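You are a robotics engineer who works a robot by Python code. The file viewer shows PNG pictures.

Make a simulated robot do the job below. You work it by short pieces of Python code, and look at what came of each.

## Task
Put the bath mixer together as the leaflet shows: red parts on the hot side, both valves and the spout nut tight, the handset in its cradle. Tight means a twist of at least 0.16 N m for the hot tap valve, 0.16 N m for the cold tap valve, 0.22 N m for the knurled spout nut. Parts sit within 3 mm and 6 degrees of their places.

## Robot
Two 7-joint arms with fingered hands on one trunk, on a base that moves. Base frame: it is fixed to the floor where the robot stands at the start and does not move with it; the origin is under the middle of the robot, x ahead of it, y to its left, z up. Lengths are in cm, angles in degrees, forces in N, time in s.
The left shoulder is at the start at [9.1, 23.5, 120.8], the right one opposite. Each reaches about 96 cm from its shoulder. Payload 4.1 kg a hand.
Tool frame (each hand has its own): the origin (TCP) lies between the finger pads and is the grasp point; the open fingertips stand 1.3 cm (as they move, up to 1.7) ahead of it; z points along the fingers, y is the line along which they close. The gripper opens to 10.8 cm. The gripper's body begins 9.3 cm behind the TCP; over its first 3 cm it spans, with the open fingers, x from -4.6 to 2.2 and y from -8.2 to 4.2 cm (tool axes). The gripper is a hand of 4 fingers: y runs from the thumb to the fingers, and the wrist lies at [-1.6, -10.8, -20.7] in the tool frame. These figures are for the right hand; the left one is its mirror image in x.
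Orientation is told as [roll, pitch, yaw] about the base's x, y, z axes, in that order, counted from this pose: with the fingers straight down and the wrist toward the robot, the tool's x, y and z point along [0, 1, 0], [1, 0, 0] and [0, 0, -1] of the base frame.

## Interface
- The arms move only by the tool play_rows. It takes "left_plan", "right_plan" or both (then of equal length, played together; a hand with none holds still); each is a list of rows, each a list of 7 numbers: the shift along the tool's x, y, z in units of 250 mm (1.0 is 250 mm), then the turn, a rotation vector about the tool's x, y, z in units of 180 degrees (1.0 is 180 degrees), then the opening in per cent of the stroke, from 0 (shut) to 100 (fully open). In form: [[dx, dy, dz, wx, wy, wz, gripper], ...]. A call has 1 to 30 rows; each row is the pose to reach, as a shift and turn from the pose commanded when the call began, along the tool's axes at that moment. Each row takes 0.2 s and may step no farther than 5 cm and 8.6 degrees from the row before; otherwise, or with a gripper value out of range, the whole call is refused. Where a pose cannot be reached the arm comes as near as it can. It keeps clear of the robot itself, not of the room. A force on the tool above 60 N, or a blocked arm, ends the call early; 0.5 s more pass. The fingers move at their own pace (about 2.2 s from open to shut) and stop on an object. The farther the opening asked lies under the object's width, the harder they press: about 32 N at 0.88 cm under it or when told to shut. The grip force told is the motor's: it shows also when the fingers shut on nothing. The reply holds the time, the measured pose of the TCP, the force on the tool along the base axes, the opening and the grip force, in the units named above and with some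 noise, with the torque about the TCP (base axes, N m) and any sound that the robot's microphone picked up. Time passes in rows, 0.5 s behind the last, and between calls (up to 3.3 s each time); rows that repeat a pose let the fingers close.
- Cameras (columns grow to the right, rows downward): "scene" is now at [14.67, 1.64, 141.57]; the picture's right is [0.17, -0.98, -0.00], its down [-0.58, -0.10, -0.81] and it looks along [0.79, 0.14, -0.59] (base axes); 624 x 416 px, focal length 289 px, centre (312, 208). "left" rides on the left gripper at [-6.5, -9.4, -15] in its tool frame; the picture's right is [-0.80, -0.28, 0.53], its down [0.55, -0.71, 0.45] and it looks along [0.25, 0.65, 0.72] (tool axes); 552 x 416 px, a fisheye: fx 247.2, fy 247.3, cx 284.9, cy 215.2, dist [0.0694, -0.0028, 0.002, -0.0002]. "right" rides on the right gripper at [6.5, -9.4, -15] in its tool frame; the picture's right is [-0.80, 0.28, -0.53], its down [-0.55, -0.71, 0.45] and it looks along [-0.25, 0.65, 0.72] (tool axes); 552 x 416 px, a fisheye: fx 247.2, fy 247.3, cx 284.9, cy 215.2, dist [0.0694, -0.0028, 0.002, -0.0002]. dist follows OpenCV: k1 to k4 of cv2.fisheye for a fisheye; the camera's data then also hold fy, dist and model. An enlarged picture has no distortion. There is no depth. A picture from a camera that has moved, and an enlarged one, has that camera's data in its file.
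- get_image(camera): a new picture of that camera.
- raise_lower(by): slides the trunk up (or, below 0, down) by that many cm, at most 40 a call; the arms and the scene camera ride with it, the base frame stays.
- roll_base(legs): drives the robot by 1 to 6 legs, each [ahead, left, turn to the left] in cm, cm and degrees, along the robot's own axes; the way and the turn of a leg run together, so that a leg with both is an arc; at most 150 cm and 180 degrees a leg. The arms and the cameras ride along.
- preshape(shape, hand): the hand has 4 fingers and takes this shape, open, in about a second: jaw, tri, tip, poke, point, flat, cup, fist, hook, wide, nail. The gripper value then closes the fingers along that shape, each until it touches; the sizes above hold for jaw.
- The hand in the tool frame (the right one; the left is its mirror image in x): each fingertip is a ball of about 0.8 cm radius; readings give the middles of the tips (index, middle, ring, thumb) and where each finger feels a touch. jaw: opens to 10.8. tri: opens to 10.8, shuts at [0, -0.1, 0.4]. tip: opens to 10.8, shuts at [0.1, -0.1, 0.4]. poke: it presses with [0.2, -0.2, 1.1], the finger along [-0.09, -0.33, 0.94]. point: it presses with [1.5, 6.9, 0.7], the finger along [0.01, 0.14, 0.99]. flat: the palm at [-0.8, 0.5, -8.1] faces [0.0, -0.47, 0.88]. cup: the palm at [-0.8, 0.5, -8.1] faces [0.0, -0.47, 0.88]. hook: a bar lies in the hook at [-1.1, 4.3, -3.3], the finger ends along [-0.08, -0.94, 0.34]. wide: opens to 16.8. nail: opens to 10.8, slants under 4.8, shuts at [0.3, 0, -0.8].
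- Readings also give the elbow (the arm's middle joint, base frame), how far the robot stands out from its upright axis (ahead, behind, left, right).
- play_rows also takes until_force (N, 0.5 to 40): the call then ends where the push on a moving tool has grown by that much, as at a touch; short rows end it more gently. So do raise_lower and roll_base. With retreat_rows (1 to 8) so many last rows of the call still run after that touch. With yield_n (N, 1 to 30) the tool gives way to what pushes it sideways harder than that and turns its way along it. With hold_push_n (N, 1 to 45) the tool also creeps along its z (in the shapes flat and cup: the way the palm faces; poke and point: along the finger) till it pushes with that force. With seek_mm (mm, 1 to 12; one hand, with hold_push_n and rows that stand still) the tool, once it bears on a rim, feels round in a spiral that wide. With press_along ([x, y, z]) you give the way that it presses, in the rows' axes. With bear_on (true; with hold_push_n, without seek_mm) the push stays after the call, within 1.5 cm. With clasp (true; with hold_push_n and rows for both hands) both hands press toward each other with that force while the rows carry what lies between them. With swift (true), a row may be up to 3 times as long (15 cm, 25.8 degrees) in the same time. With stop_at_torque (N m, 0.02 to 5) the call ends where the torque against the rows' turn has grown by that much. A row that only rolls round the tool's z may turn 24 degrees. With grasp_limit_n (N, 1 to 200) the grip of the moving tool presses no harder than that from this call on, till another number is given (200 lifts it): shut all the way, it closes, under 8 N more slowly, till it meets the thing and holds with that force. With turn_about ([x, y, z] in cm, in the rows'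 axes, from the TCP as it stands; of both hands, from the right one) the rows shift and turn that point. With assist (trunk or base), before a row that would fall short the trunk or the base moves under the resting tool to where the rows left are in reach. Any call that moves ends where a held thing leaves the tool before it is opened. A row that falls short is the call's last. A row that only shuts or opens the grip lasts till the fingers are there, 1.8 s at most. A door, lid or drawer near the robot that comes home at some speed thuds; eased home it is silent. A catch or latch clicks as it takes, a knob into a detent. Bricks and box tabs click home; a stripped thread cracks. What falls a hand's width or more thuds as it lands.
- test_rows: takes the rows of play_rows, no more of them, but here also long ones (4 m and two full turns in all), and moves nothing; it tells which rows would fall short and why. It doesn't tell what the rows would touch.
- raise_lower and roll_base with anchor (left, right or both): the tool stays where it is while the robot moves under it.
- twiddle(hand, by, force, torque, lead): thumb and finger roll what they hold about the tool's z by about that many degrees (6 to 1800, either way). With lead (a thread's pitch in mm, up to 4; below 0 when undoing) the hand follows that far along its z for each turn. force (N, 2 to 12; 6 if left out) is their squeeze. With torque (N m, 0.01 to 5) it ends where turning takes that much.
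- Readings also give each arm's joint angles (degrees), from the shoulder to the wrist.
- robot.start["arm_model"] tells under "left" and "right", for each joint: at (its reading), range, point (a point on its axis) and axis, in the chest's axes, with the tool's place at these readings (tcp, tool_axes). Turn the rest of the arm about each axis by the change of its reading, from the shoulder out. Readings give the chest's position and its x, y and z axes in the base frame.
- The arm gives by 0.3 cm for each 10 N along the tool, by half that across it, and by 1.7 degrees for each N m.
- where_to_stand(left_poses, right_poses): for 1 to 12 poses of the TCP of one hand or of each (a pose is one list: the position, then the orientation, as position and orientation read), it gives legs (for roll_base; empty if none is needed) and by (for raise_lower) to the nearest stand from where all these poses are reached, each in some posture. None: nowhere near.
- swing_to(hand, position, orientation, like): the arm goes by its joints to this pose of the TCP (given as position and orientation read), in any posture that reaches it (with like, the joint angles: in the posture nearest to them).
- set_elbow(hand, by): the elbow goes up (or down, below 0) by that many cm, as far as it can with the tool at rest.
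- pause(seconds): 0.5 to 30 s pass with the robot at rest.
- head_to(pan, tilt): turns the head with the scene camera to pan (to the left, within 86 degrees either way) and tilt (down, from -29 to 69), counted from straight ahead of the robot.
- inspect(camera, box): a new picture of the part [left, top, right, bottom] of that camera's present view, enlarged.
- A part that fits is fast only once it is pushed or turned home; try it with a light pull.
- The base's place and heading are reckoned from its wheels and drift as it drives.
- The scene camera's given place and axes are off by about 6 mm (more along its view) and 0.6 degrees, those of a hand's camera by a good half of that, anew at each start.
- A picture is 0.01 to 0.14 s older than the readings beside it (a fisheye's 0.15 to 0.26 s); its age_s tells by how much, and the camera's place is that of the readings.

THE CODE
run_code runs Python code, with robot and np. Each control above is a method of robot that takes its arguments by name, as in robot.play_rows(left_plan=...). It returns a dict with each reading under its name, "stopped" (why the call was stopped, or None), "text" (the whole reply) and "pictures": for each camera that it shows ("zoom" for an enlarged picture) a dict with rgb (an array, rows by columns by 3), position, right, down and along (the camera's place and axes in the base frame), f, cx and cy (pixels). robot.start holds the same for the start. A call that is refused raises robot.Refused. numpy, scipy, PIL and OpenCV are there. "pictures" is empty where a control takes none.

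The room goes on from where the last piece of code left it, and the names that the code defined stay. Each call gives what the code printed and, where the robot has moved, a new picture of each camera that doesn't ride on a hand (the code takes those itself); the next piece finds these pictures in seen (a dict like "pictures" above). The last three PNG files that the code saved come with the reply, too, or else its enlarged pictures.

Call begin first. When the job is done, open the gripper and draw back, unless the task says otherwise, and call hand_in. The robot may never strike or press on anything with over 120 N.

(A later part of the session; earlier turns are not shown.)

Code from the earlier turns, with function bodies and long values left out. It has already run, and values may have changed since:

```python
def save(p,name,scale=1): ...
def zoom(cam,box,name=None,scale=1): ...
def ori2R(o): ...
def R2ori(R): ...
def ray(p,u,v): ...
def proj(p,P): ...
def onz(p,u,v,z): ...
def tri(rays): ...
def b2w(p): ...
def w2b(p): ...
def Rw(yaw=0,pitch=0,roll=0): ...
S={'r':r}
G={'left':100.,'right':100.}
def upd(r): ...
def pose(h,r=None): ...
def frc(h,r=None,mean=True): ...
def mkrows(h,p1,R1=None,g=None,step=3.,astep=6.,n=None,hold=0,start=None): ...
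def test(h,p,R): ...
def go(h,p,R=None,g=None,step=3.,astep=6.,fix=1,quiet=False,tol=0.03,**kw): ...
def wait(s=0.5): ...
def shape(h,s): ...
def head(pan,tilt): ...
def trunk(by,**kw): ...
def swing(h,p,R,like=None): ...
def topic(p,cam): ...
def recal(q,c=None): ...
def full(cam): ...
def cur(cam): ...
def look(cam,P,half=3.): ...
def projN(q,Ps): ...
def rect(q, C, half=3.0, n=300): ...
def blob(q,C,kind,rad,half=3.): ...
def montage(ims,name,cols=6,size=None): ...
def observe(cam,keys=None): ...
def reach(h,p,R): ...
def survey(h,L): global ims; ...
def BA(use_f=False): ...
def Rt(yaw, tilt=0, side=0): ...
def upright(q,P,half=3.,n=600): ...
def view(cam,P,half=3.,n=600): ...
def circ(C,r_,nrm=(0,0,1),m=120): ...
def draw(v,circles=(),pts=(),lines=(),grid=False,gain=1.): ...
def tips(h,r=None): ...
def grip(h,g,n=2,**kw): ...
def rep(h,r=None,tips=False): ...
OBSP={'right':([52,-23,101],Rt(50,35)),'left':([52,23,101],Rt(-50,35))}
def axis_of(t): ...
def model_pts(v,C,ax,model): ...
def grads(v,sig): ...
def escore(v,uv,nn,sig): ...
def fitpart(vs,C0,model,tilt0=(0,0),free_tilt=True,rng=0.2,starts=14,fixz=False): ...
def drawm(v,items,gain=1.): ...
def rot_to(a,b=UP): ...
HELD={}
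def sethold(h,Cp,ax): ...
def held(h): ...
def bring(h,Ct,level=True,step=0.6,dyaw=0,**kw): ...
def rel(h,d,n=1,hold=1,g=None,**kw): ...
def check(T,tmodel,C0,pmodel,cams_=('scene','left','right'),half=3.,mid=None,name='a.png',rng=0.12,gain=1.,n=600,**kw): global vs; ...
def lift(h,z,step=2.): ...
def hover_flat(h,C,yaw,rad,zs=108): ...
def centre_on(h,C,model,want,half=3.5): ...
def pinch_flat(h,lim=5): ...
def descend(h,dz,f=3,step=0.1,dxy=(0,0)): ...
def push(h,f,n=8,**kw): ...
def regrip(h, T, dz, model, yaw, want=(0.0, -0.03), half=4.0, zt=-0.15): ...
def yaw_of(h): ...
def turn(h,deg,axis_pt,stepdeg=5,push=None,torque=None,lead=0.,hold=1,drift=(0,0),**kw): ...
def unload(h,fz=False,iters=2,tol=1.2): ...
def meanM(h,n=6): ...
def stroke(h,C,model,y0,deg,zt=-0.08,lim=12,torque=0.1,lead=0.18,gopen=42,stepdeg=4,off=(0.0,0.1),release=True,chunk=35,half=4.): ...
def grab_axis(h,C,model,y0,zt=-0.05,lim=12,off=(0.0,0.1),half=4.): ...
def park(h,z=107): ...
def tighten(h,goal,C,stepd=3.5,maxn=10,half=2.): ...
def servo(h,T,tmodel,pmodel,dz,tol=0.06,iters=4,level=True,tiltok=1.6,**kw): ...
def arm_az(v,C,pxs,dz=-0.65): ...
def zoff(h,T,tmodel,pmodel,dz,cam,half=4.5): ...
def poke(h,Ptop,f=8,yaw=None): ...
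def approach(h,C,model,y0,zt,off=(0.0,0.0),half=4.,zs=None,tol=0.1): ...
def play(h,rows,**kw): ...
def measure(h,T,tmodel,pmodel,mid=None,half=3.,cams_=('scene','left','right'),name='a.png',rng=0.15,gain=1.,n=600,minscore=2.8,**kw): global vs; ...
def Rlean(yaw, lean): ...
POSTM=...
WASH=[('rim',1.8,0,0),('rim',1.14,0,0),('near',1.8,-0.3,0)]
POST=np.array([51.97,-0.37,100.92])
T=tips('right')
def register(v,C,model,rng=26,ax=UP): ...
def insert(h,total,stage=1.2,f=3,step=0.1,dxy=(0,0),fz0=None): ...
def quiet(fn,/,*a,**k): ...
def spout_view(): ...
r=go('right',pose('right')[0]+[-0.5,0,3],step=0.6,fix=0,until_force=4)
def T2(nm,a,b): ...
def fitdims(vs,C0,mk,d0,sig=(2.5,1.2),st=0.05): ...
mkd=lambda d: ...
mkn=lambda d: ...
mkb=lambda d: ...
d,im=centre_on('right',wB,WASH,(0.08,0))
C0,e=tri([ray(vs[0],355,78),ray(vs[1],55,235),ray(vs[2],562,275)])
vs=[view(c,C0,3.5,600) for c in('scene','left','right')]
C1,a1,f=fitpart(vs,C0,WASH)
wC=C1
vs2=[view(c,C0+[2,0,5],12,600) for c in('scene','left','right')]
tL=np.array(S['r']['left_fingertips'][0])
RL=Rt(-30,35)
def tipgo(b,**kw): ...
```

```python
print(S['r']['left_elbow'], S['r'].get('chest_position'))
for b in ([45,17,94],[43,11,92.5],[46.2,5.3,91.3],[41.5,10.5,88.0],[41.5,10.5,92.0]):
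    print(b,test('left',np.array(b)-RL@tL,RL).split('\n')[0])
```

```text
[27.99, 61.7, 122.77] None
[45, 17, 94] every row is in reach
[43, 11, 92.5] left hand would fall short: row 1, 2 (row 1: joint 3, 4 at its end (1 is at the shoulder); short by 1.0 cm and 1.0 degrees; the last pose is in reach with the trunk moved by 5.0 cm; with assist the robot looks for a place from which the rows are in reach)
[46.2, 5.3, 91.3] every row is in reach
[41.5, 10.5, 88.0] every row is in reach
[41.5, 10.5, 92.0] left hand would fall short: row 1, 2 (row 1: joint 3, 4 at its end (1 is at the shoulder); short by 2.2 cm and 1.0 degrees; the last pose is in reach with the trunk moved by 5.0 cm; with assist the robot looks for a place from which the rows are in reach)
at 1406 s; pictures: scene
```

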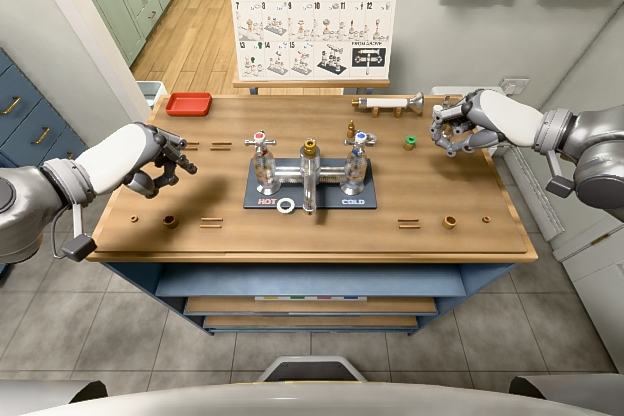

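```python
S['r']=robot.raise_lower(by=10); wait(.5); rep('left',tips=True); rep('right',tips=True)
for b in ([45,17,98],[43,11,92.5],[46.2,5.3,91.3],[41.5,10.5,88.0],[41.5,10.5,95.0]):
    print(b,test('left',np.array(b)-RL@tL,RL).split('\n')[0])
```

```text
left t 1408.5 p [ 45.69  20.07 111.2 ] o [ -0.3 -34.8 -37. ] F [-0.1  0.4  0. ] M [ 0.01 -0.01  0.01] w 0.0 gf 0.2 stop None
    tips [[-0.34, -0.06, 0.29], [1.05, -0.41, -5.05], [2.69, -0.88, -6.02], [-0.69, -0.34, -4.43]] q [32.6, 97.7, -66.2, 144.1, -40.7, -24.9, 116.6]
right t 1408.5 p [ 52.21 -23.37 111.14] o [  0.1 -34.8  49.9] F [-0.3 -0.1 -0.4] M [-0.01 -0.01  0.  ] w 0.01 gf 5.0 stop None
    tips [[0.29, 0.58, -0.63], [-0.89, -0.24, -6.13], [-2.72, -0.48, -6.95], [0.33, -0.63, -0.9]] q [4.9, 65.0, -5.0, 140.0, 72.1, -36.9, 1.4]
[45, 17, 98] every row is in reach
[43, 11, 92.5] every row is in reach
[46.2, 5.3, 91.3] every row is in reach
[41.5, 10.5, 88.0] every row is in reach
[41.5, 10.5, 95.0] every row is in reach
at 1409 s; pictures: scene
```

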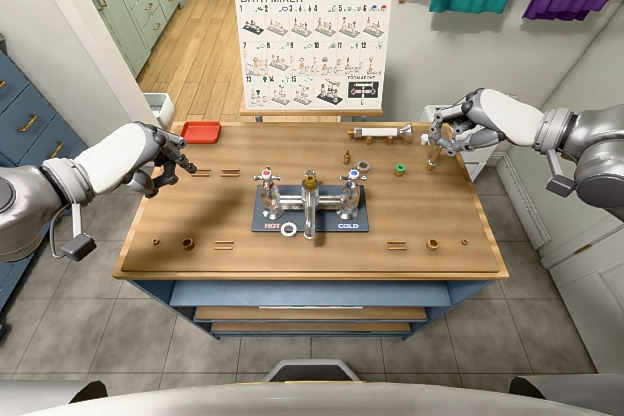

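```python
go('right',[48,-22,100],OBSP['right'][1],fix=0,quiet=True)
tipgo([44,18,98],fix=0,quiet=True)
r=tipgo([42,9,94],fix=0,step=1.5,until_force=4,quiet=True)
if not r.get('stopped'): r=tipgo([46.2,5.3,91.3],fix=1,tol=0.1,step=0.8,until_force=3)
wait(.5); T=tips('left'); print(T[0]); rep('left',tips=True)
vs=[view(c,wC+[0,0,1.5],4,500) for c in('scene','left','right')]+[view(c,wC+[0,2,6],11,500) for c in('scene','left','right')]
montage([draw(v,circles=[(wC,1.8)],pts=[T[0]]) for v in vs if v is not None],'a.png',cols=3)
```

```text
left t 1420.0 p [46.25  5.73 91.44] o [ -0.3 -35.2 -29.8] F [ 0.9 -0.2 -0.2] M [ 0.01 -0.01 -0.02] w 0.0 gf 0.0 stop None
[46.176  5.378 91.17 ]
left t 1420.5 p [46.24  5.73 91.44] o [ -0.3 -35.2 -29.8] F [ 0.3 -0.  -0.1] M [0.02 0.02 0.01] w 0.0 gf 0.0 stop None
    tips [[-0.34, -0.06, 0.29], [1.05, -0.41, -5.05], [2.69, -0.88, -6.02], [-0.69, -0.34, -4.43]] q [27.6, 51.2, -84.2, 126.4, -45.4, -55.0, 93.5]
at 1421 s; pictures: scene, a.png
```

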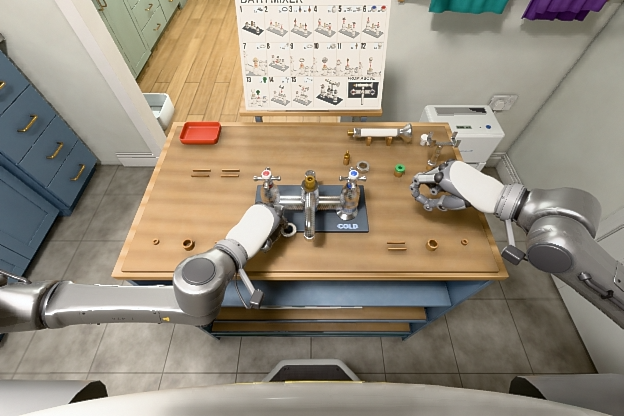

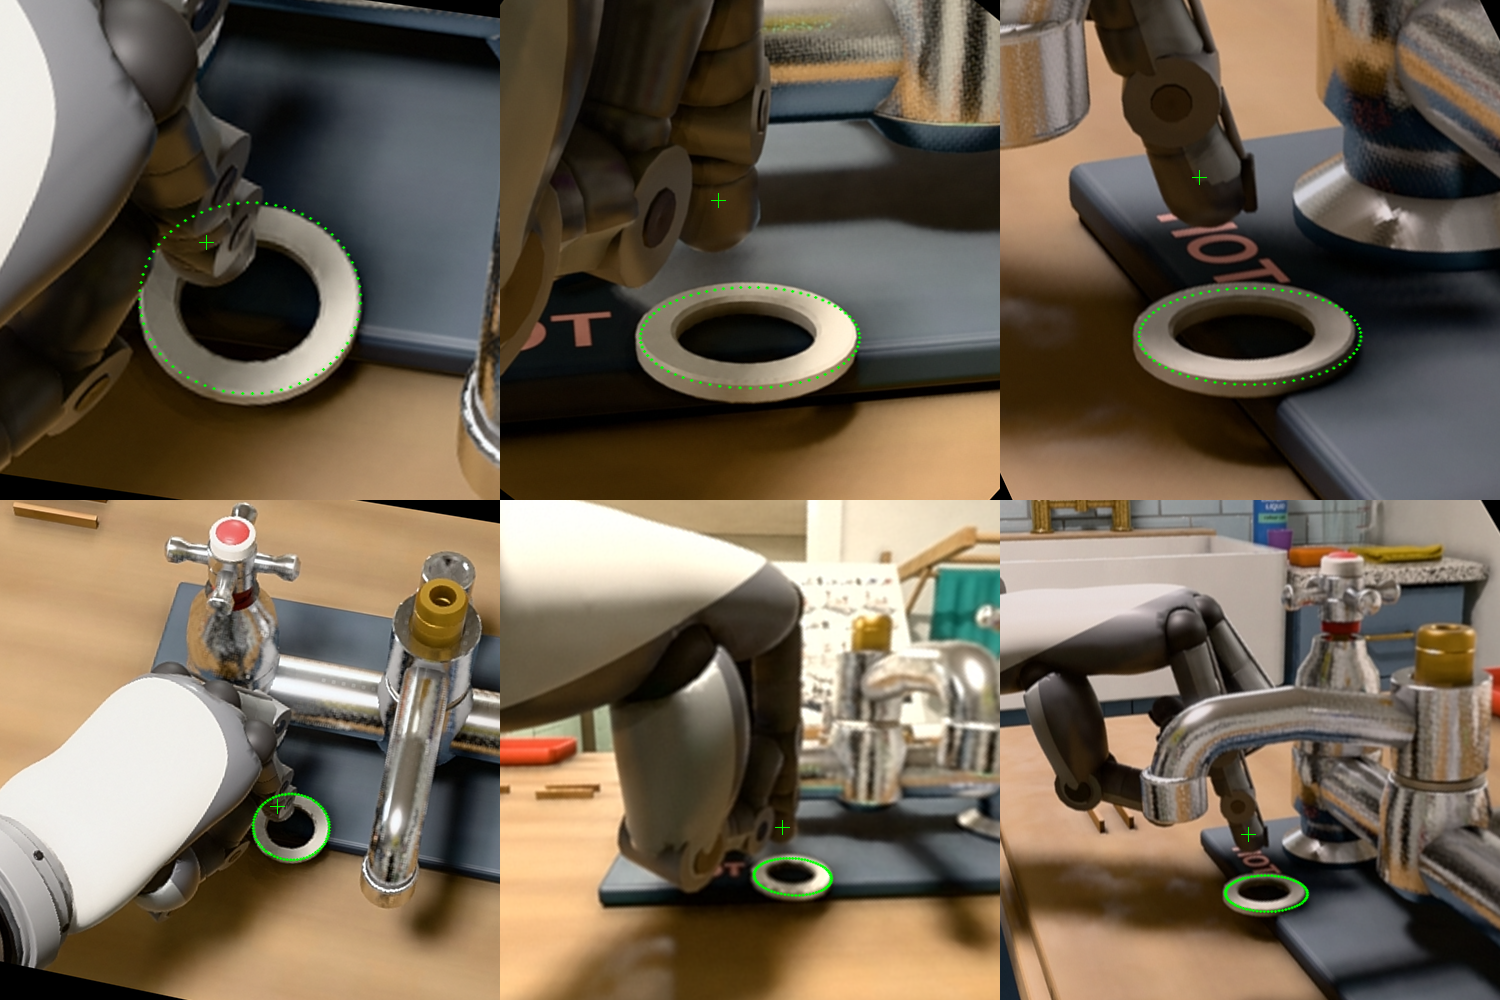

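```python
def wview(C,hf=3.5):
    T=tips('left'); vs=[view(c,C,hf,500) for c in('scene','left','right')]
    return [draw(v,pts=[T[0]],gain=1.3) for v in vs if v is not None]
r=tipgo([46.72,4.87,90.0],fix=1,tol=0.08,step=0.4,until_force=2,quiet=True)
r=descend('left',0.85,f=1.5,step=0.1); print(tips('left')[0]); ims=wview(wC)
r=tipgo([45.3,5.7,89.1],fix=0,step=0.2,until_force=3); wait(.5); print(tips('left')[0]); ims+=wview(wC+[-1,.5,0])
montage(ims,'a.png',cols=3)
```

```text
left t 1424.4 p [46.93  5.34 89.3 ] o [  0.2 -34.9 -30.2] F [ 0.2 -0.9  1.7] M [-0.04  0.01 -0.02] w 0.0 gf 0.1 stop None
    | left_touch: [[-0.24, -0.29, 0.88], -, -, -]
left t 1425.0 p [46.92  5.34 89.28] o [  0.2 -34.9 -30.1] F [-0.  -0.4  1.6] M [-0.01  0.03 -0.01] w 0.0 gf 0.1 stop None
    | left_touch: [[-0.25, -0.29, 0.91], -, -, -]
[47.085  4.977 89.042]
left t 1427.3 p [45.22  6.07 89.41] o [ -0.2 -35.  -29.8] F [-0.2  0.4  0.1] M [ 0.02 -0.01  0.03] w 0.0 gf 0.0 stop None
[45.234  5.682 89.202]
at 1428 s; pictures: scene, a.png
```

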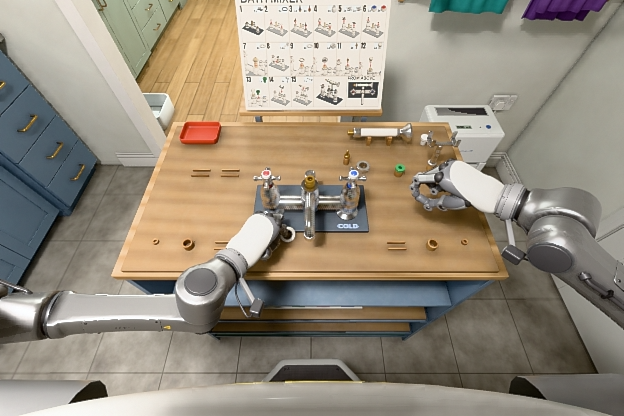

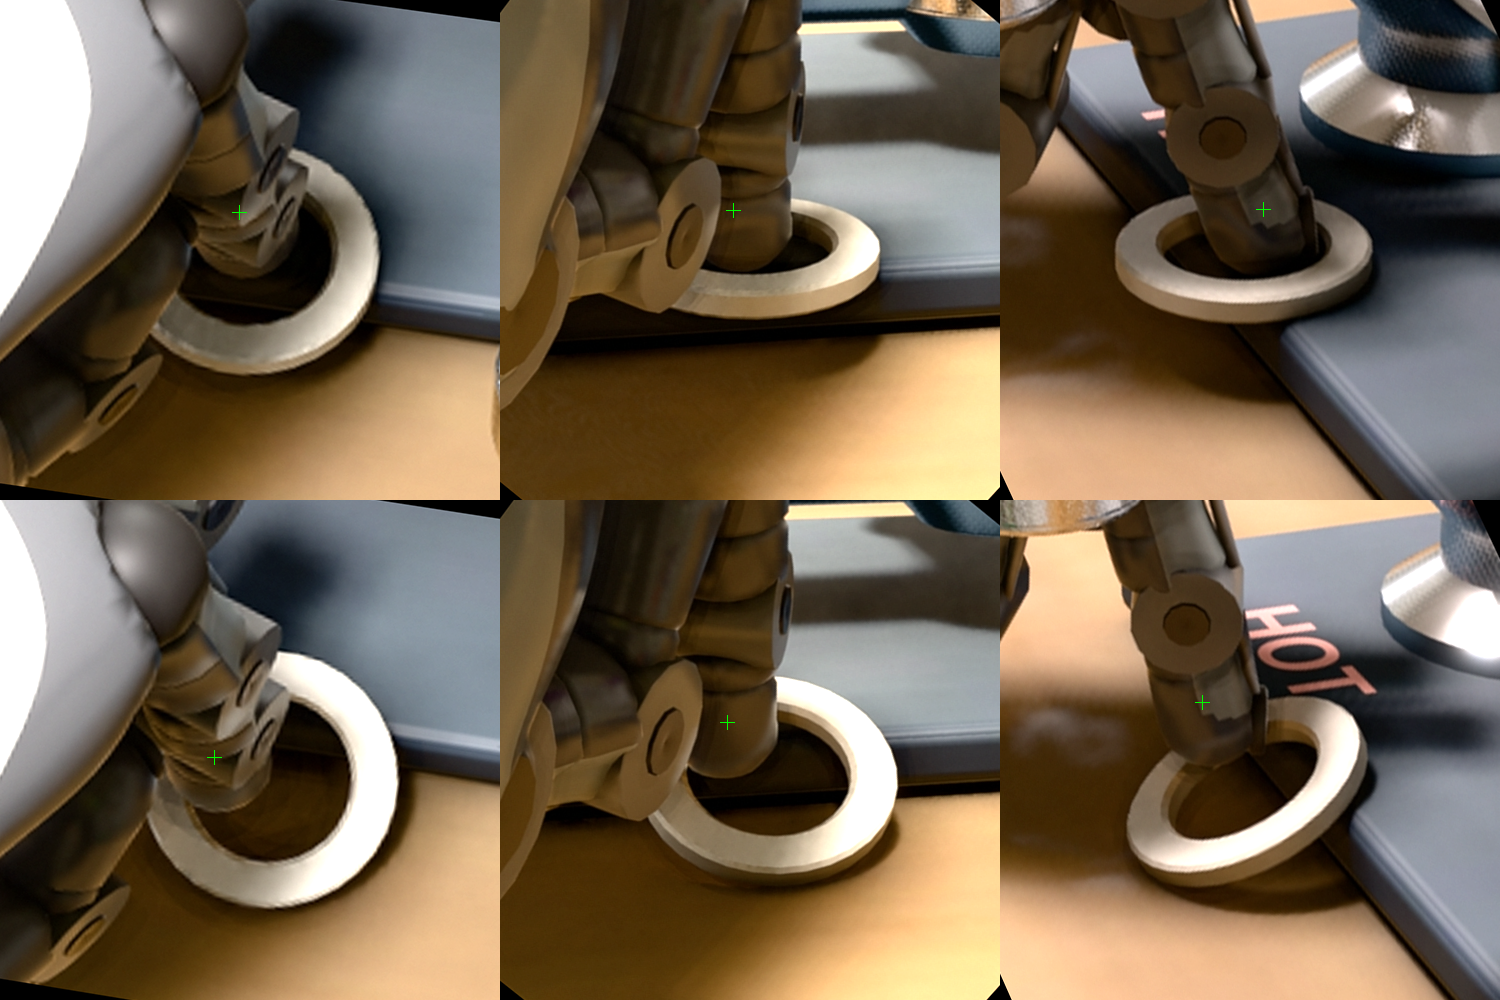

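```python
vs=[view(c,wC+[-1,.4,-.3],3.5,500) for c in('scene','left','right')]
C1,a1,f=fitpart(vs,np.array([45.8,5.15,88.2]),WASH,tilt0=(-0.5,0),rng=0.3); print(C1,a1,f)
r=tipgo([C1[0]-0.65,C1[1]+0.1,88.75],fix=0,step=0.15,until_force=2.5); print(tips('left')[0])
r=tipgo([C1[0]-1.3,C1[1]+0.3,88.2],fix=0,step=0.12,until_force=2.5); wait(.5); print(tips('left')[0]); ims=wview(wC+[-1.5,.5,-.5])
if not r.get('stopped'):
    r=tipgo([C1[0]-2.2,C1[1]+0.8,87.97],fix=0,step=0.15,until_force=2.5); wait(.5); print(tips('left')[0]); ims+=wview(wC+[-2.5,1,-.8])
montage(ims,'a.png',cols=3)
```

```text
[45.565  4.972 88.217] [-0.452  0.006  0.892] 6.352106830304649
left t 1429.4 p [45.01  5.35 89.09] o [ -0.2 -35.  -29.8] F [ 0.2 -0.4  0.7] M [-0.   -0.01  0.02] w 0.0 gf 0.1 stop None
[45.025  4.966 88.882]
left t 1431.5 p [44.37  5.65 88.34] o [  0.3 -35.1 -30.4] F [-0.8 -0.1  1. ] M [-0.01  0.01  0.02] w 0.0 gf 0.1 stop None
    | left_touch: [[-0.39, -0.11, 0.65], -, -, -]
[44.257  5.465 87.984]
left t 1433.6 p [43.42  6.03 88.16] o [  0.3 -35.  -30.3] F [-0.2 -0.3  1.5] M [0.03 0.01 0.02] w 0.0 gf 0.0 stop None
[43.327  5.79  87.794]
at 1434 s; pictures: scene, a.png
```

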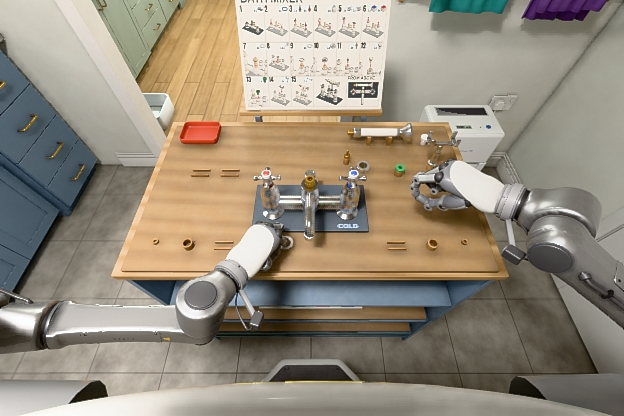

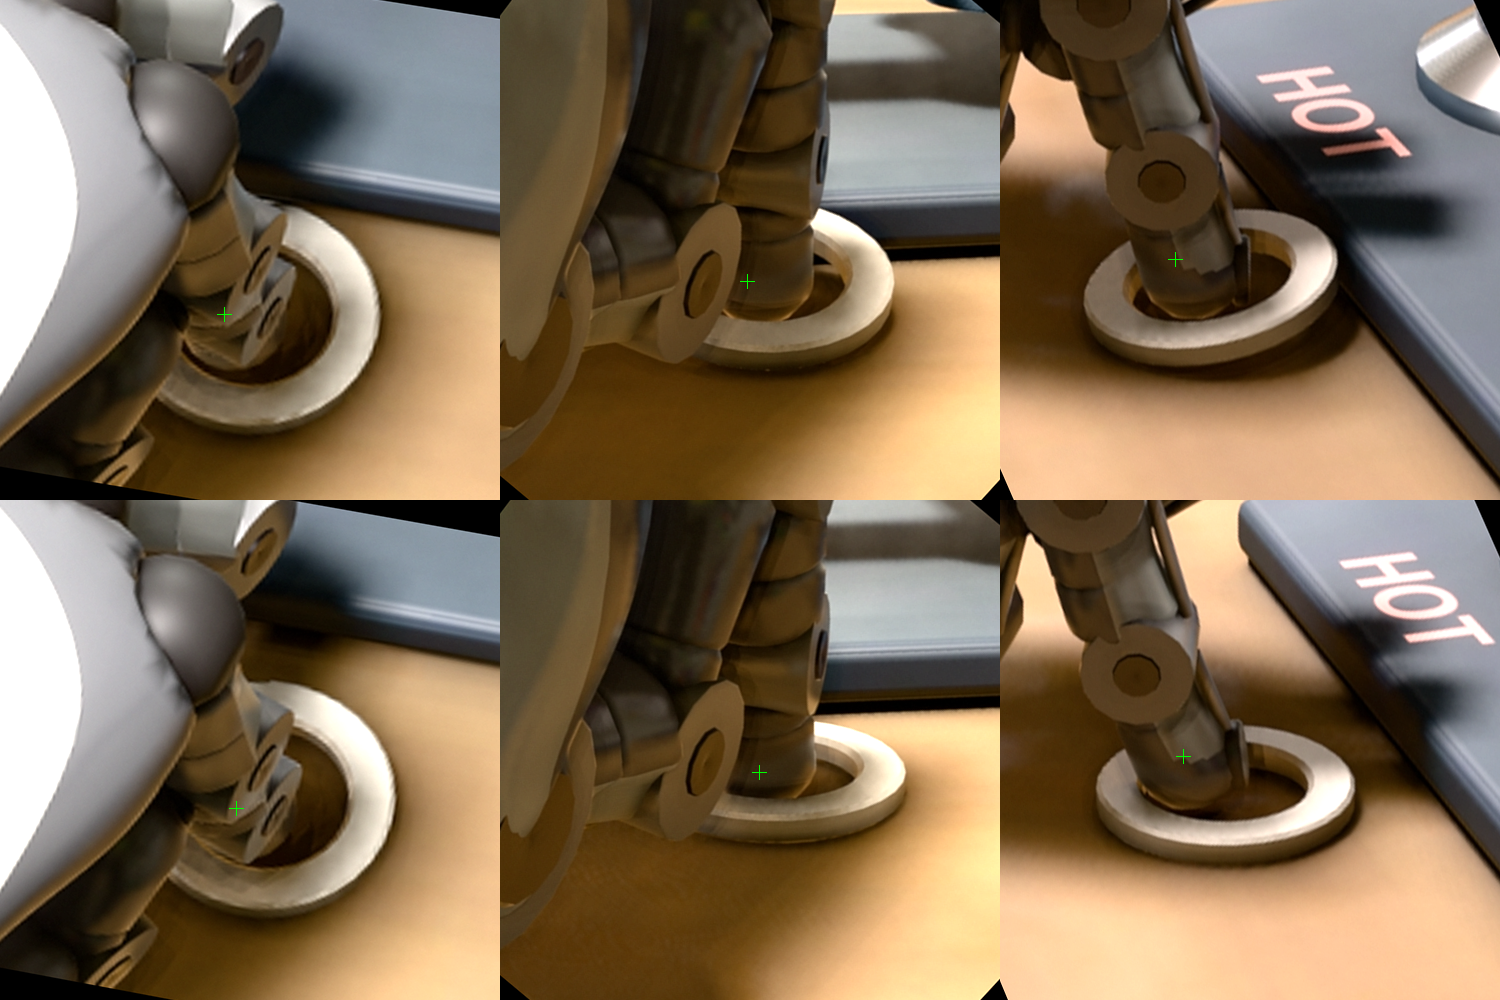

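```python
r=tipgo([41.0,10.5,87.97],fix=0,step=0.3,until_force=3); wait(.5); print(tips('left')[0]); ims=wview(np.array([41.3,10.2,87.5]))
rel('left',[0.1,-0.2,0.3]); rel('left',[0,0,5],n=4); wait(.5)
C0=np.array([41.3,10.1,87.43]); vs=[view(c,C0,3.5,500) for c in('scene','left','right')]
C1,a1,f=fitpart(vs[1:],C0,WASH,rng=0.4); print(C1,a1,f); wC=C1
montage(ims+[drawm(v,[(C1,a1,WASH)]) for v in vs],'a.png',cols=3)
```

```text
left t 1438.0 p [41.06 10.93 88.29] o [ -0.3 -35.2 -29.9] F [-0.4 -0.2  0.8] M [-0.02  0.   -0.04] w 0.0 gf 0.0 stop None
[40.965 10.672 87.916]
[41.222 10.142 87.359] [-0.007 -0.004  1.   ] 7.451235242030306
at 1441 s; pictures: scene, a.png
```

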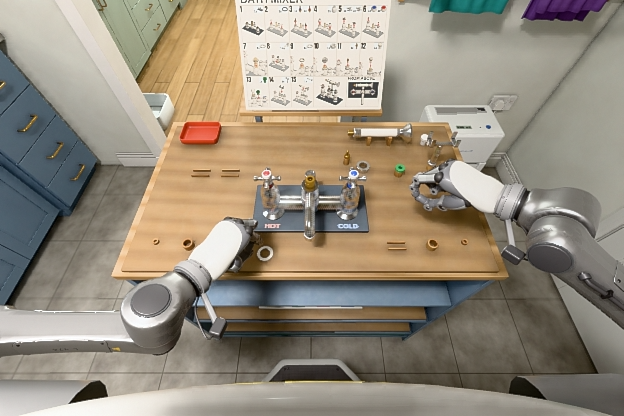

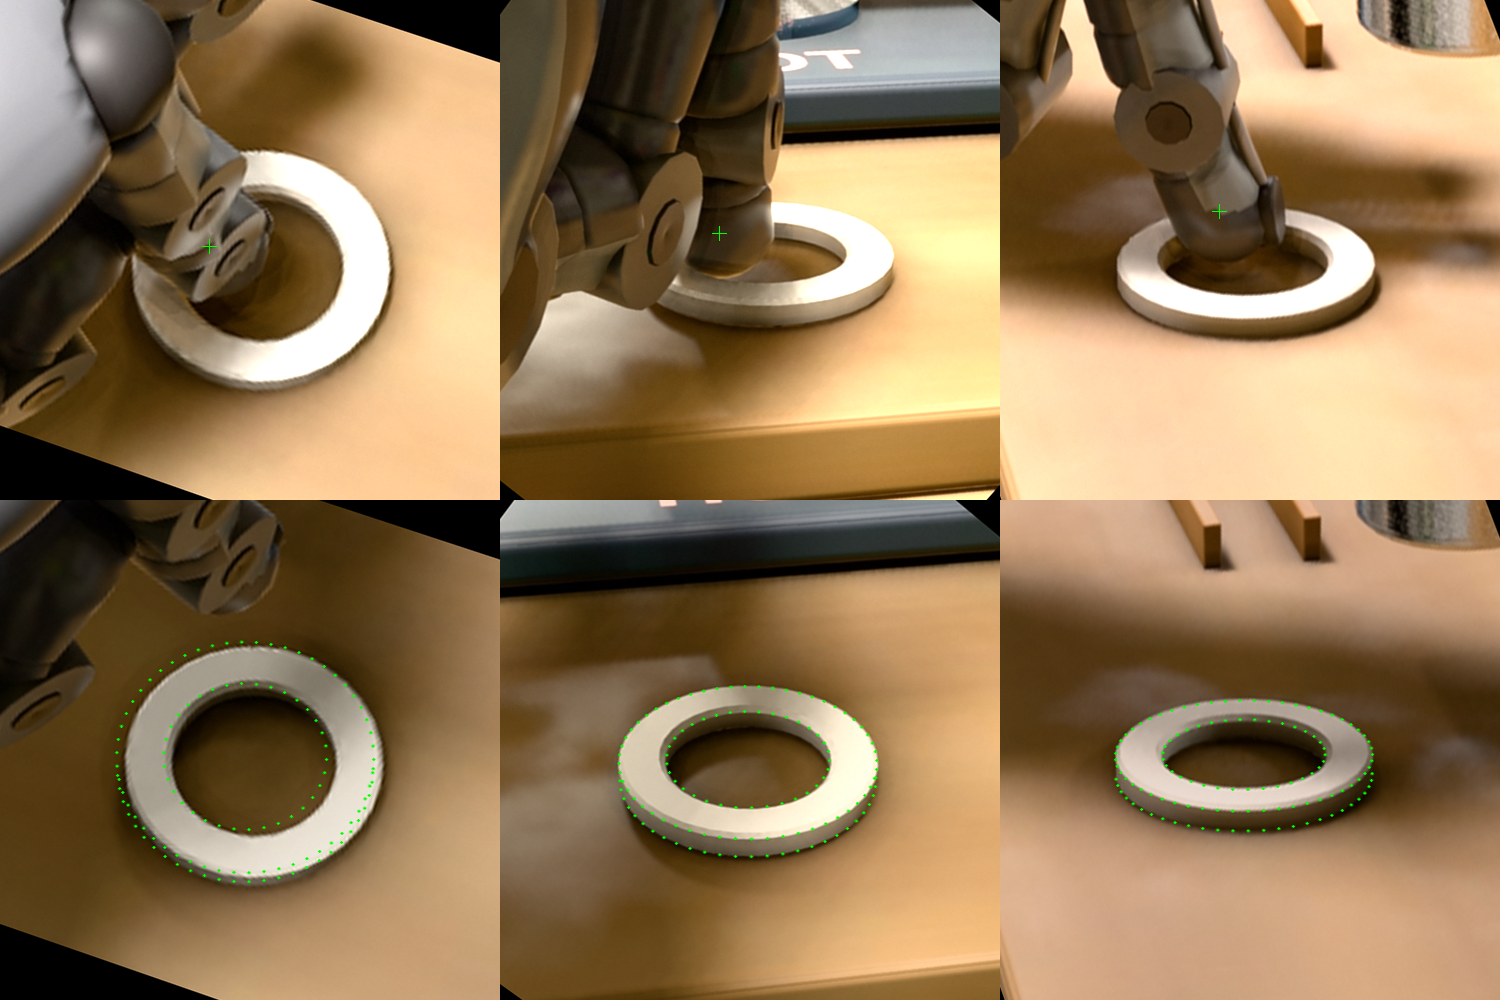

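```python
wC=np.array([41.22,10.1,87.43])
go('left',[41,16,100],Rw(-30),fix=0,quiet=True)
shape('left','nail'); grip('left',42,n=6)
hover_flat('left',wC+Rw(-30)@np.array([-0.3,0,0]),-30,1.8,zs=96)
for i in range(3):
    wait(.5); d,im=centre_on('left',wC,WASH,(0.2,0)); 
    if np.linalg.norm(d)<0.08: break
    rel('left',d*0.65)
T=tips('left')
montage([im]+[draw(view(c,wC+[0,0,.8],3.5),pts=[T[0],T[3]]) for c in('scene','right')],'a.png',cols=3)
```

```text
left t 1442.0 p [41.24 12.36 95.49] o [  0.  -24.  -29.7] F [ 0.9 -1.6 -0.1] M [ 0.02  0.01 -0.07] w 0.0 gf 0.1 stop None
    | left hand out of reach, approached as far as the arm can: row 3 (row 3: joint 4 at its end (1 is at the shoulder); short by 1.6 cm and 7.0 degrees)
    tips [[-0.26, -0.18, 0.32], [1.05, -0.41, -5.05], [2.69, -0.88, -6.02], [-0.65, -0.37, -4.44]] q [39.4, 66.6, -98.1, 143.7, -34.6, -62.4, 94.6]
Traceback (most recent call last):
  File "code128", line 3, in <module>
    go('left',[41,16,100],Rw(-30),fix=0,quiet=True)
    ~~^^^^^^^^^^^^^^^^^^^^^^^^^^^^^^^^^^^^^^^^^^^^^
  File "code11", line 46, in go
    r=play(h,rows,**kw)
  File "code87", line 6, in play
    if 'out of reach' in r['text']: rep(h,r,tips=True); raise RuntimeError('fell short')
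                                                        ^^^^^^^^^^^^^^^^^^^^^^^^^^^^^^^^
RuntimeError: fell short
at 1442 s; pictures: scene
```

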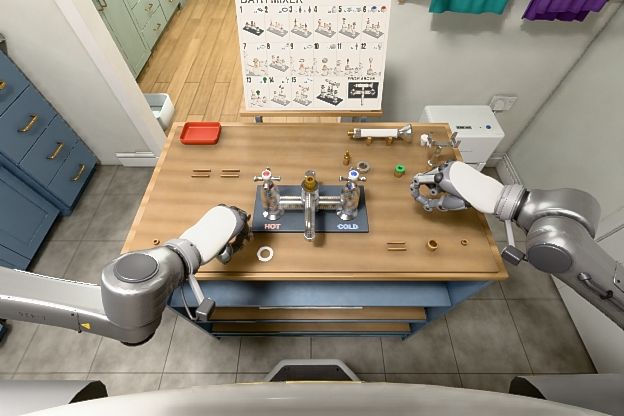

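```python
YW=-72
print(test('left',[41.5,13,96],Rw(YW)).split('\n')[0])
go('left',[41.5,13,95],Rt(-55,20),fix=0,quiet=True)
go('left',[41.5,13,96],Rw(YW),fix=0,quiet=True)
shape('left','nail'); grip('left',42,n=6)
hover_flat('left',wC+Rw(YW)@np.array([-0.3,0,0]),YW,1.8,zs=94)
for i in range(3):
    wait(.5); d,im=centre_on('left',wC,WASH,(0.2,0)); 
    if np.linalg.norm(d)<0.08: break
    rel('left',d*0.65)
T=tips('left')
montage([im]+[draw(view(c,wC+[0,0,.8],3.5),pts=[T[0],T[3]]) for c in('scene','right')],'a.png',cols=3)
print(test('left',[41.5,10,104],Rw(YW)).split('\n')[0])
```

```text
every row is in reach
left t 1452.5 p [41.09 10.15 87.82] o [  0.2   0.2 -72. ] F [-0.2 -0.4  0.6] M [ 0.01 -0.03  0.03] w 4.62 gf 0.1 stop None
left t 1453.0 p [41.08 10.15 87.82] o [  0.2   0.2 -72. ] F [-0.1  0.4  0.4] M [-0.02 -0.01  0.01] w 4.62 gf 0.2 stop None
    tips [[0.0, 3.0, -0.8], [0.87, -0.41, -4.94], [2.69, -0.88, -6.02], [0.16, -3.11, -0.99]] q [77.8, 58.7, -126.1, 129.9, -4.0, -23.5, 74.2]
[54.35, 52.46, 128.71]
in tool [0.15 0.15 0.4 ] score 6.71 world [41.27 10.06 87.43]
in tool [ 0.21 -0.09  0.27] score 6.2 world [41.17 10.11 87.43]
in tool [0.27 0.2  0.36] score 6.04 world [41.25  9.92 87.43]
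every row is in reach
at 1456 s; pictures: scene, a.png
```

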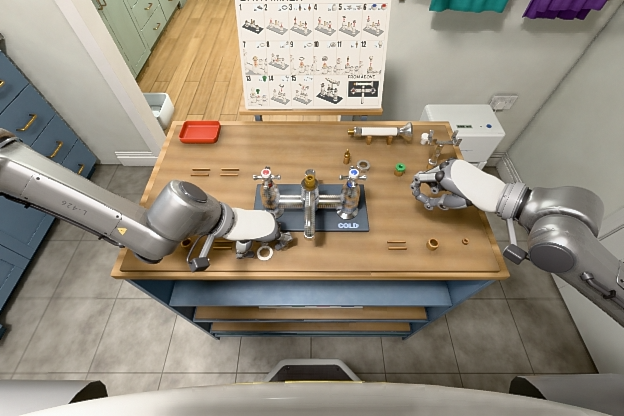

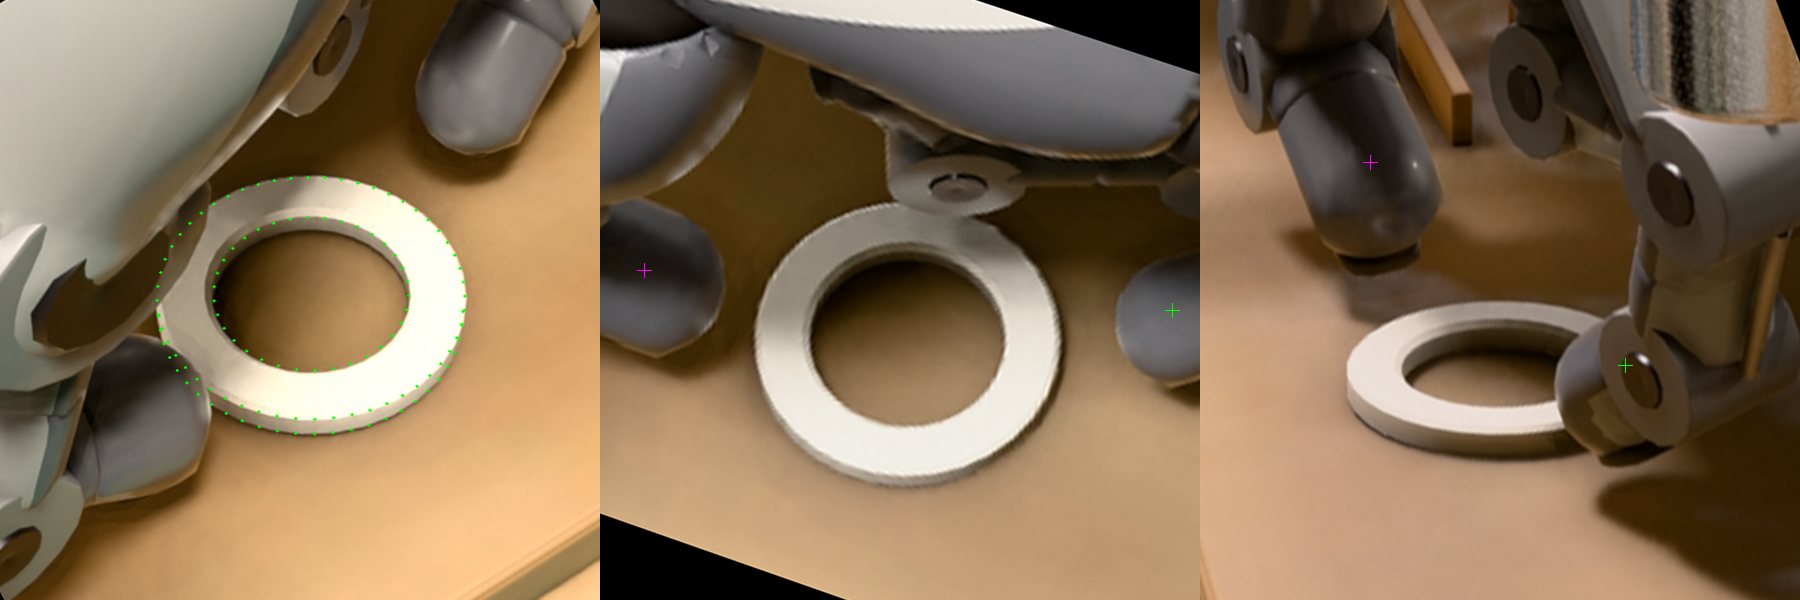

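```python
h='left'
def intool(h,model,C0t,cams_=('scene','left','right'),half=3.5,n=500,rng=0.25,tilt=None):
    p,R=pose(h); C0=p+R@np.array(C0t); vs=[v for v in (view(c,C0,half,n) for c in cams_) if v is not None]
    C1,a1,f=fitpart(vs,C0,model,rng=rng,starts=8,tilt0=(0,0) if tilt is None else tilt); loc=R.T@(C1-p)
    print('t',S['r']['time_s'],'in tool',loc.round(2),'tilt',np.degrees(a1[:2]).round(1),'score',round(f,2),'w',S['r'][h+'_opening'] if h+'_opening' in S['r'] else '')
    sethold(h,C1,a1); return loc,[drawm(v,[(C1,a1,model)]) for v in vs]
play(h,[[0,0,0,0,0,0,G[h]]]*7,hold_push_n=3); rep(h)
d,im=centre_on('left',wC,WASH,(0.2,0))
play(h,[[0,0,0,0,0,0,0.]]*10,hold_push_n=3,grasp_limit_n=5); rep(h)
loc,_=intool(h,WASH,[0.1,0,-0.1])
play(h,[[0,0,-0.5*i/25,0,0,0,0.] for i in range(1,3)]); wait(.5); rep(h)
loc,ims=intool(h,WASH,loc)
for i in range(3):
    wait(4); rep(h); loc,im2=intool(h,WASH,loc)
montage(ims+im2,'a.png',cols=3)
```

```text
left t 1457.8 p [41.11  9.82 87.17] o [  0.2   0.1 -72. ] F [ 0.2 -0.2  0.8] M [-0.07 -0.02  0.  ] w 4.63 gf 0.0 stop None
    | left_touch: [[-0.46, 2.79, 0.11], -, -, [-0.31, -2.8, 0.11]]
in tool [ 0.34 -0.05 -0.26] score 6.12 world [41.41  9.97 87.43]
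left t 1460.0 p [41.1   9.81 87.22] o [  0.2   0.2 -72. ] F [ 0.2 -0.4  3.2] M [-0.01 -0.01  0.04] w 2.95 gf 4.8 stop None
    | left_touch: [[0.07, 1.79, -0.22], -, -, [0.22, -1.8, -0.07]]
t 1460.0 in tool [ 0.15  0.05 -0.24] tilt [-0.7 -0.1] score 4.48 w 
left t 1461.4 p [41.13  9.88 88.15] o [  0.2   0.2 -72. ] F [0.1 0.1 0.2] M [-0.   -0.01  0.02] w 2.91 gf 5.6 stop None
    | left_touch: [[0.13, 1.77, -0.08], -, -, [0.24, -1.71, -0.13]]
t 1461.4 in tool [ 0.13  0.1  -0.12] tilt [-0.2 -1. ] score 5.53 w 
left t 1465.4 p [41.13  9.88 88.14] o [  0.2   0.2 -72. ] F [ 0.  -0.1 -0. ] M [-0.02  0.01  0.  ] w 2.91 gf 5.0 stop None
    | left_touch: [[0.08, 1.79, -0.12], -, -, [0.15, -1.74, -0.06]]
t 1465.4 in tool [ 0.13  0.09 -0.12] tilt [-0.2 -0.8] score 5.47 w 
left t 1469.4 p [41.13  9.88 88.14] o [  0.2   0.2 -72. ] F [ 0.  -0.1 -0.2] M [ 0.03 -0.   -0.02] w 2.91 gf 5.3 stop None
    | left_touch: [[0.11, 1.87, -0.12], -, -, [0.24, -1.67, -0.09]]
t 1469.4 in tool [ 0.13  0.09 -0.12] tilt [-0.2 -0.8] score 5.46 w 
left t 1473.4 p [41.13  9.88 88.14] o [  0.2   0.2 -72. ] F [ 0.1  0.1 -0.1] M [-0.04  0.01 -0.01] w 2.91 gf 4.7 stop None
    | left_touch: [[0.09, 1.76, -0.1], -, -, [0.23, -1.72, -0.11]]
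t 1473.4 in tool [ 0.13  0.09 -0.11] tilt [-0.3 -0.6] score 5.49 w
at 1473 s; pictures: scene, a.png
```

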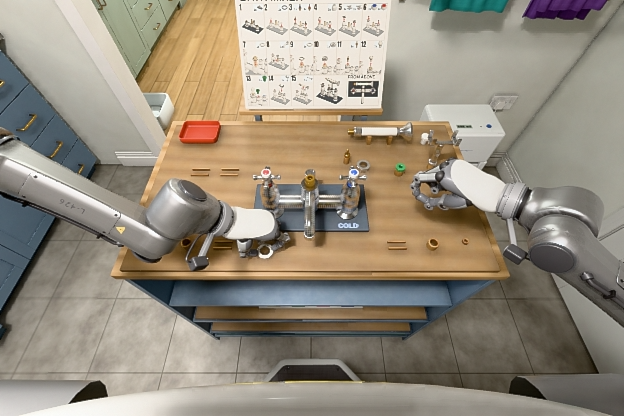

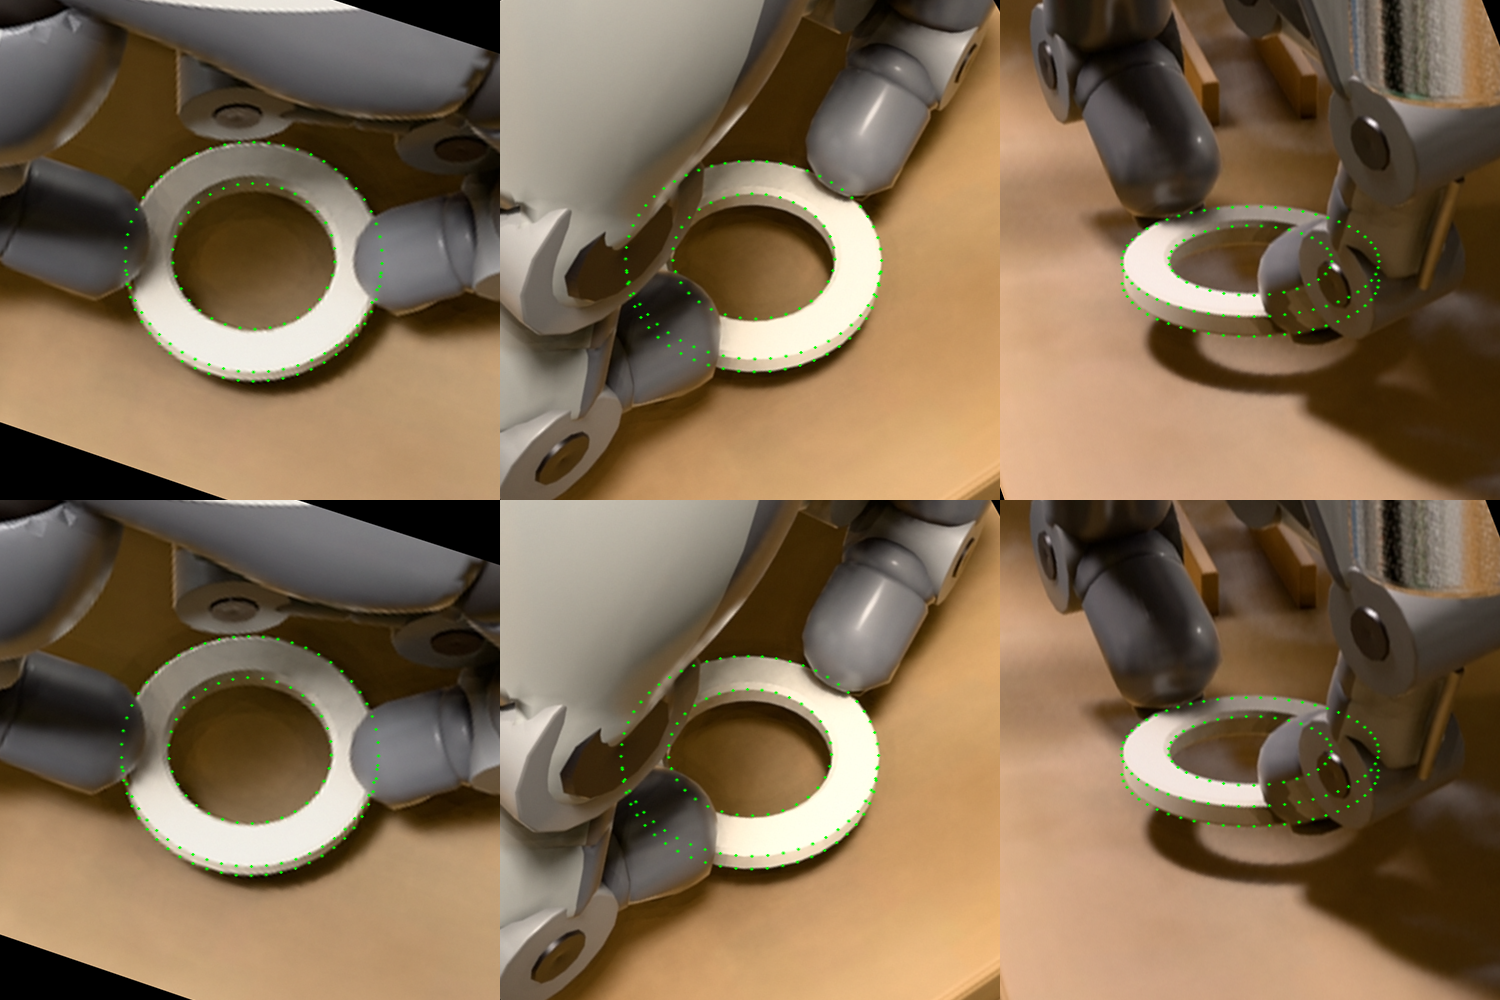

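```python
go('right',*OBSP['right'],fix=0,quiet=True)
h='left'; p,R=pose(h)
r=go(h,[p[0]+0.5,p[1],105],R,step=1.2,fix=0,quiet=True); assert not r.get('stopped')
R=Rw(-60); tgt=POST+[0,0,1.2]-R@HELD[h][0]
r=go(h,[tgt[0],tgt[1],105],R,step=1.2,fix=0,quiet=True); assert not r.get('stopped')
r=go(h,tgt,R,step=0.6,fix=0,until_force=3); assert not r.get('stopped'); wait(.5)
measure(h,POST,POSTM[:4],WASH,half=3.,rng=0.25)
```

```text
left t 1483.3 p [ 51.77  -0.21 101.97] o [ -0.3   0.  -60. ] F [-0.3  0.5 -0.3] M [ 0.01 -0.   -0.02] w 2.76 gf 3.2 stop None
    | left_touch: [[0.08, 1.79, -0.04], -, -, [0.23, -1.77, -0.12]]
reg [((-2.4, 10.0), 3.2), ((3.7, 3.1), 2.86), ((-8.0, 4.1), 4.54)] pred [-0.03  0.14  1.16] meas [-0.003  0.15   1.238] tilt [-0.6 -0.9] score 4.79
at 1484 s; pictures: scene, a.png
```

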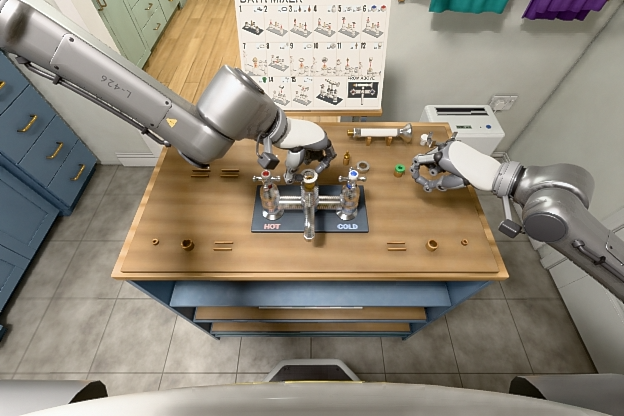

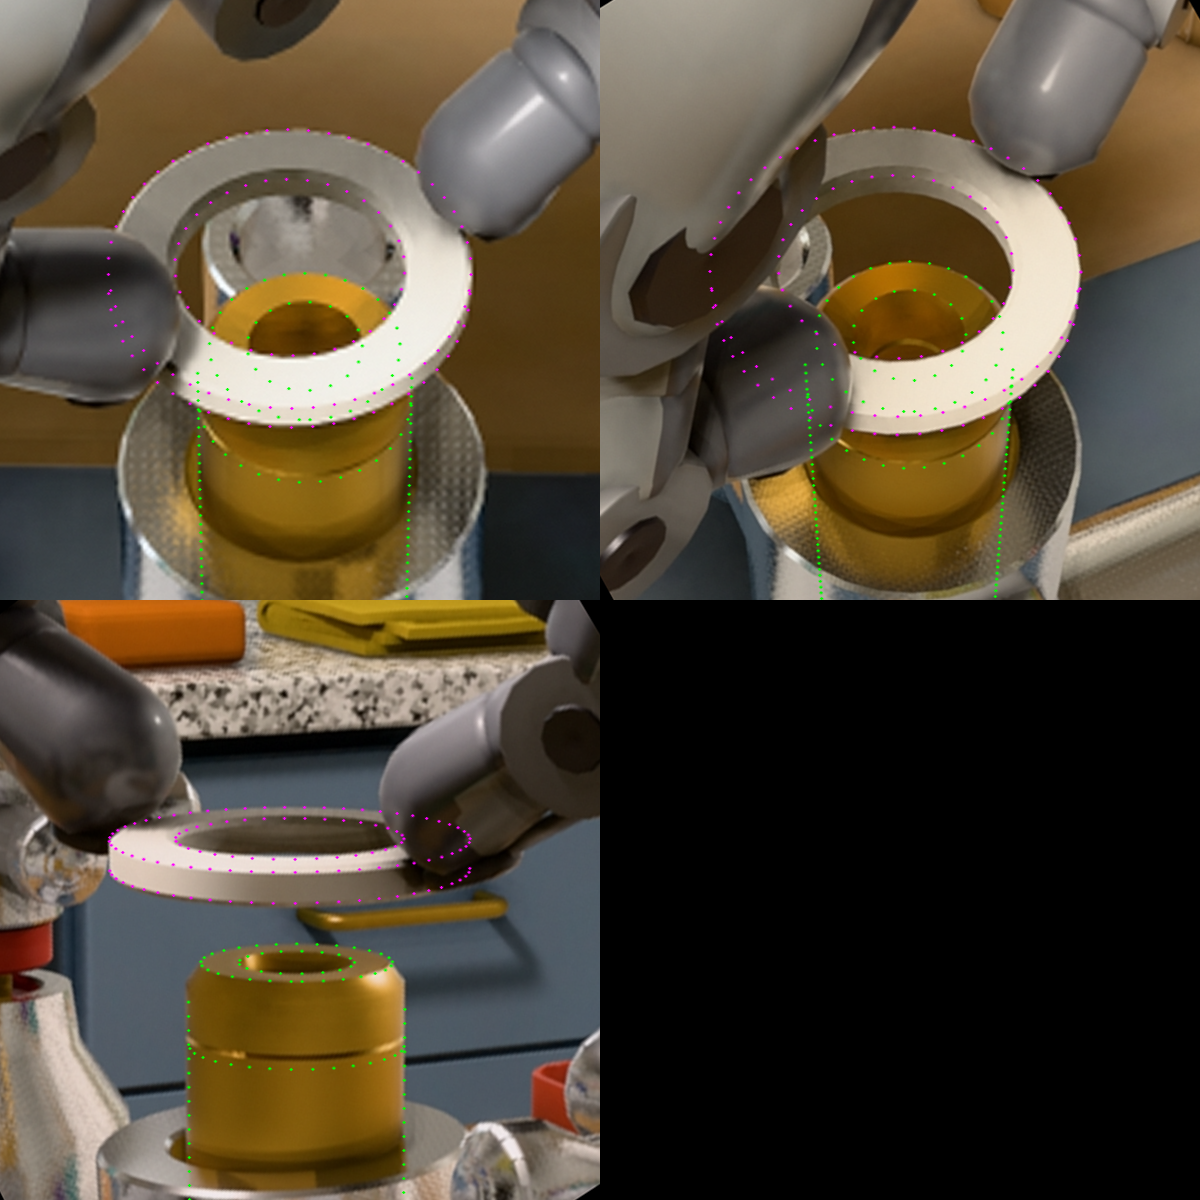

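```python
r=descend(h,1.9,f=2.0,step=0.15,dxy=(0.0,-0.12))
measure(h,POST,POSTM[:4],WASH,half=3.,rng=0.25,minscore=0)
```

```text
left t 1486.6 p [ 51.79  -0.3  100.02] o [ -0.3  -0.  -59.9] F [0.5 0.7 0.5] M [ 0.02  0.03 -0.01] w 2.76 gf 2.5 stop None
    | left_touch: [[0.14, 1.78, 0.06], -, -, [0.19, -1.86, -0.1]]
left t 1487.2 p [ 51.79  -0.31 100.04] o [ -0.2   0.  -60. ] F [-0.2 -0.3  0. ] M [-0.02  0.02 -0.01] w 2.76 gf 2.8 stop None
    | left_touch: [[0.13, 1.76, 0.06], -, -, [0.12, -1.75, -0.07]]
reg [((-2.5, 8.6), 3.69), ((-4.4, 7.4), 3.14), ((-11.6, 3.0), 4.53)] pred [ 0.01  0.05 -0.69] meas [ 0.031 -0.006 -0.673] tilt [-0.4 -0.7] score 4.5
at 1487 s; pictures: scene, a.png
```

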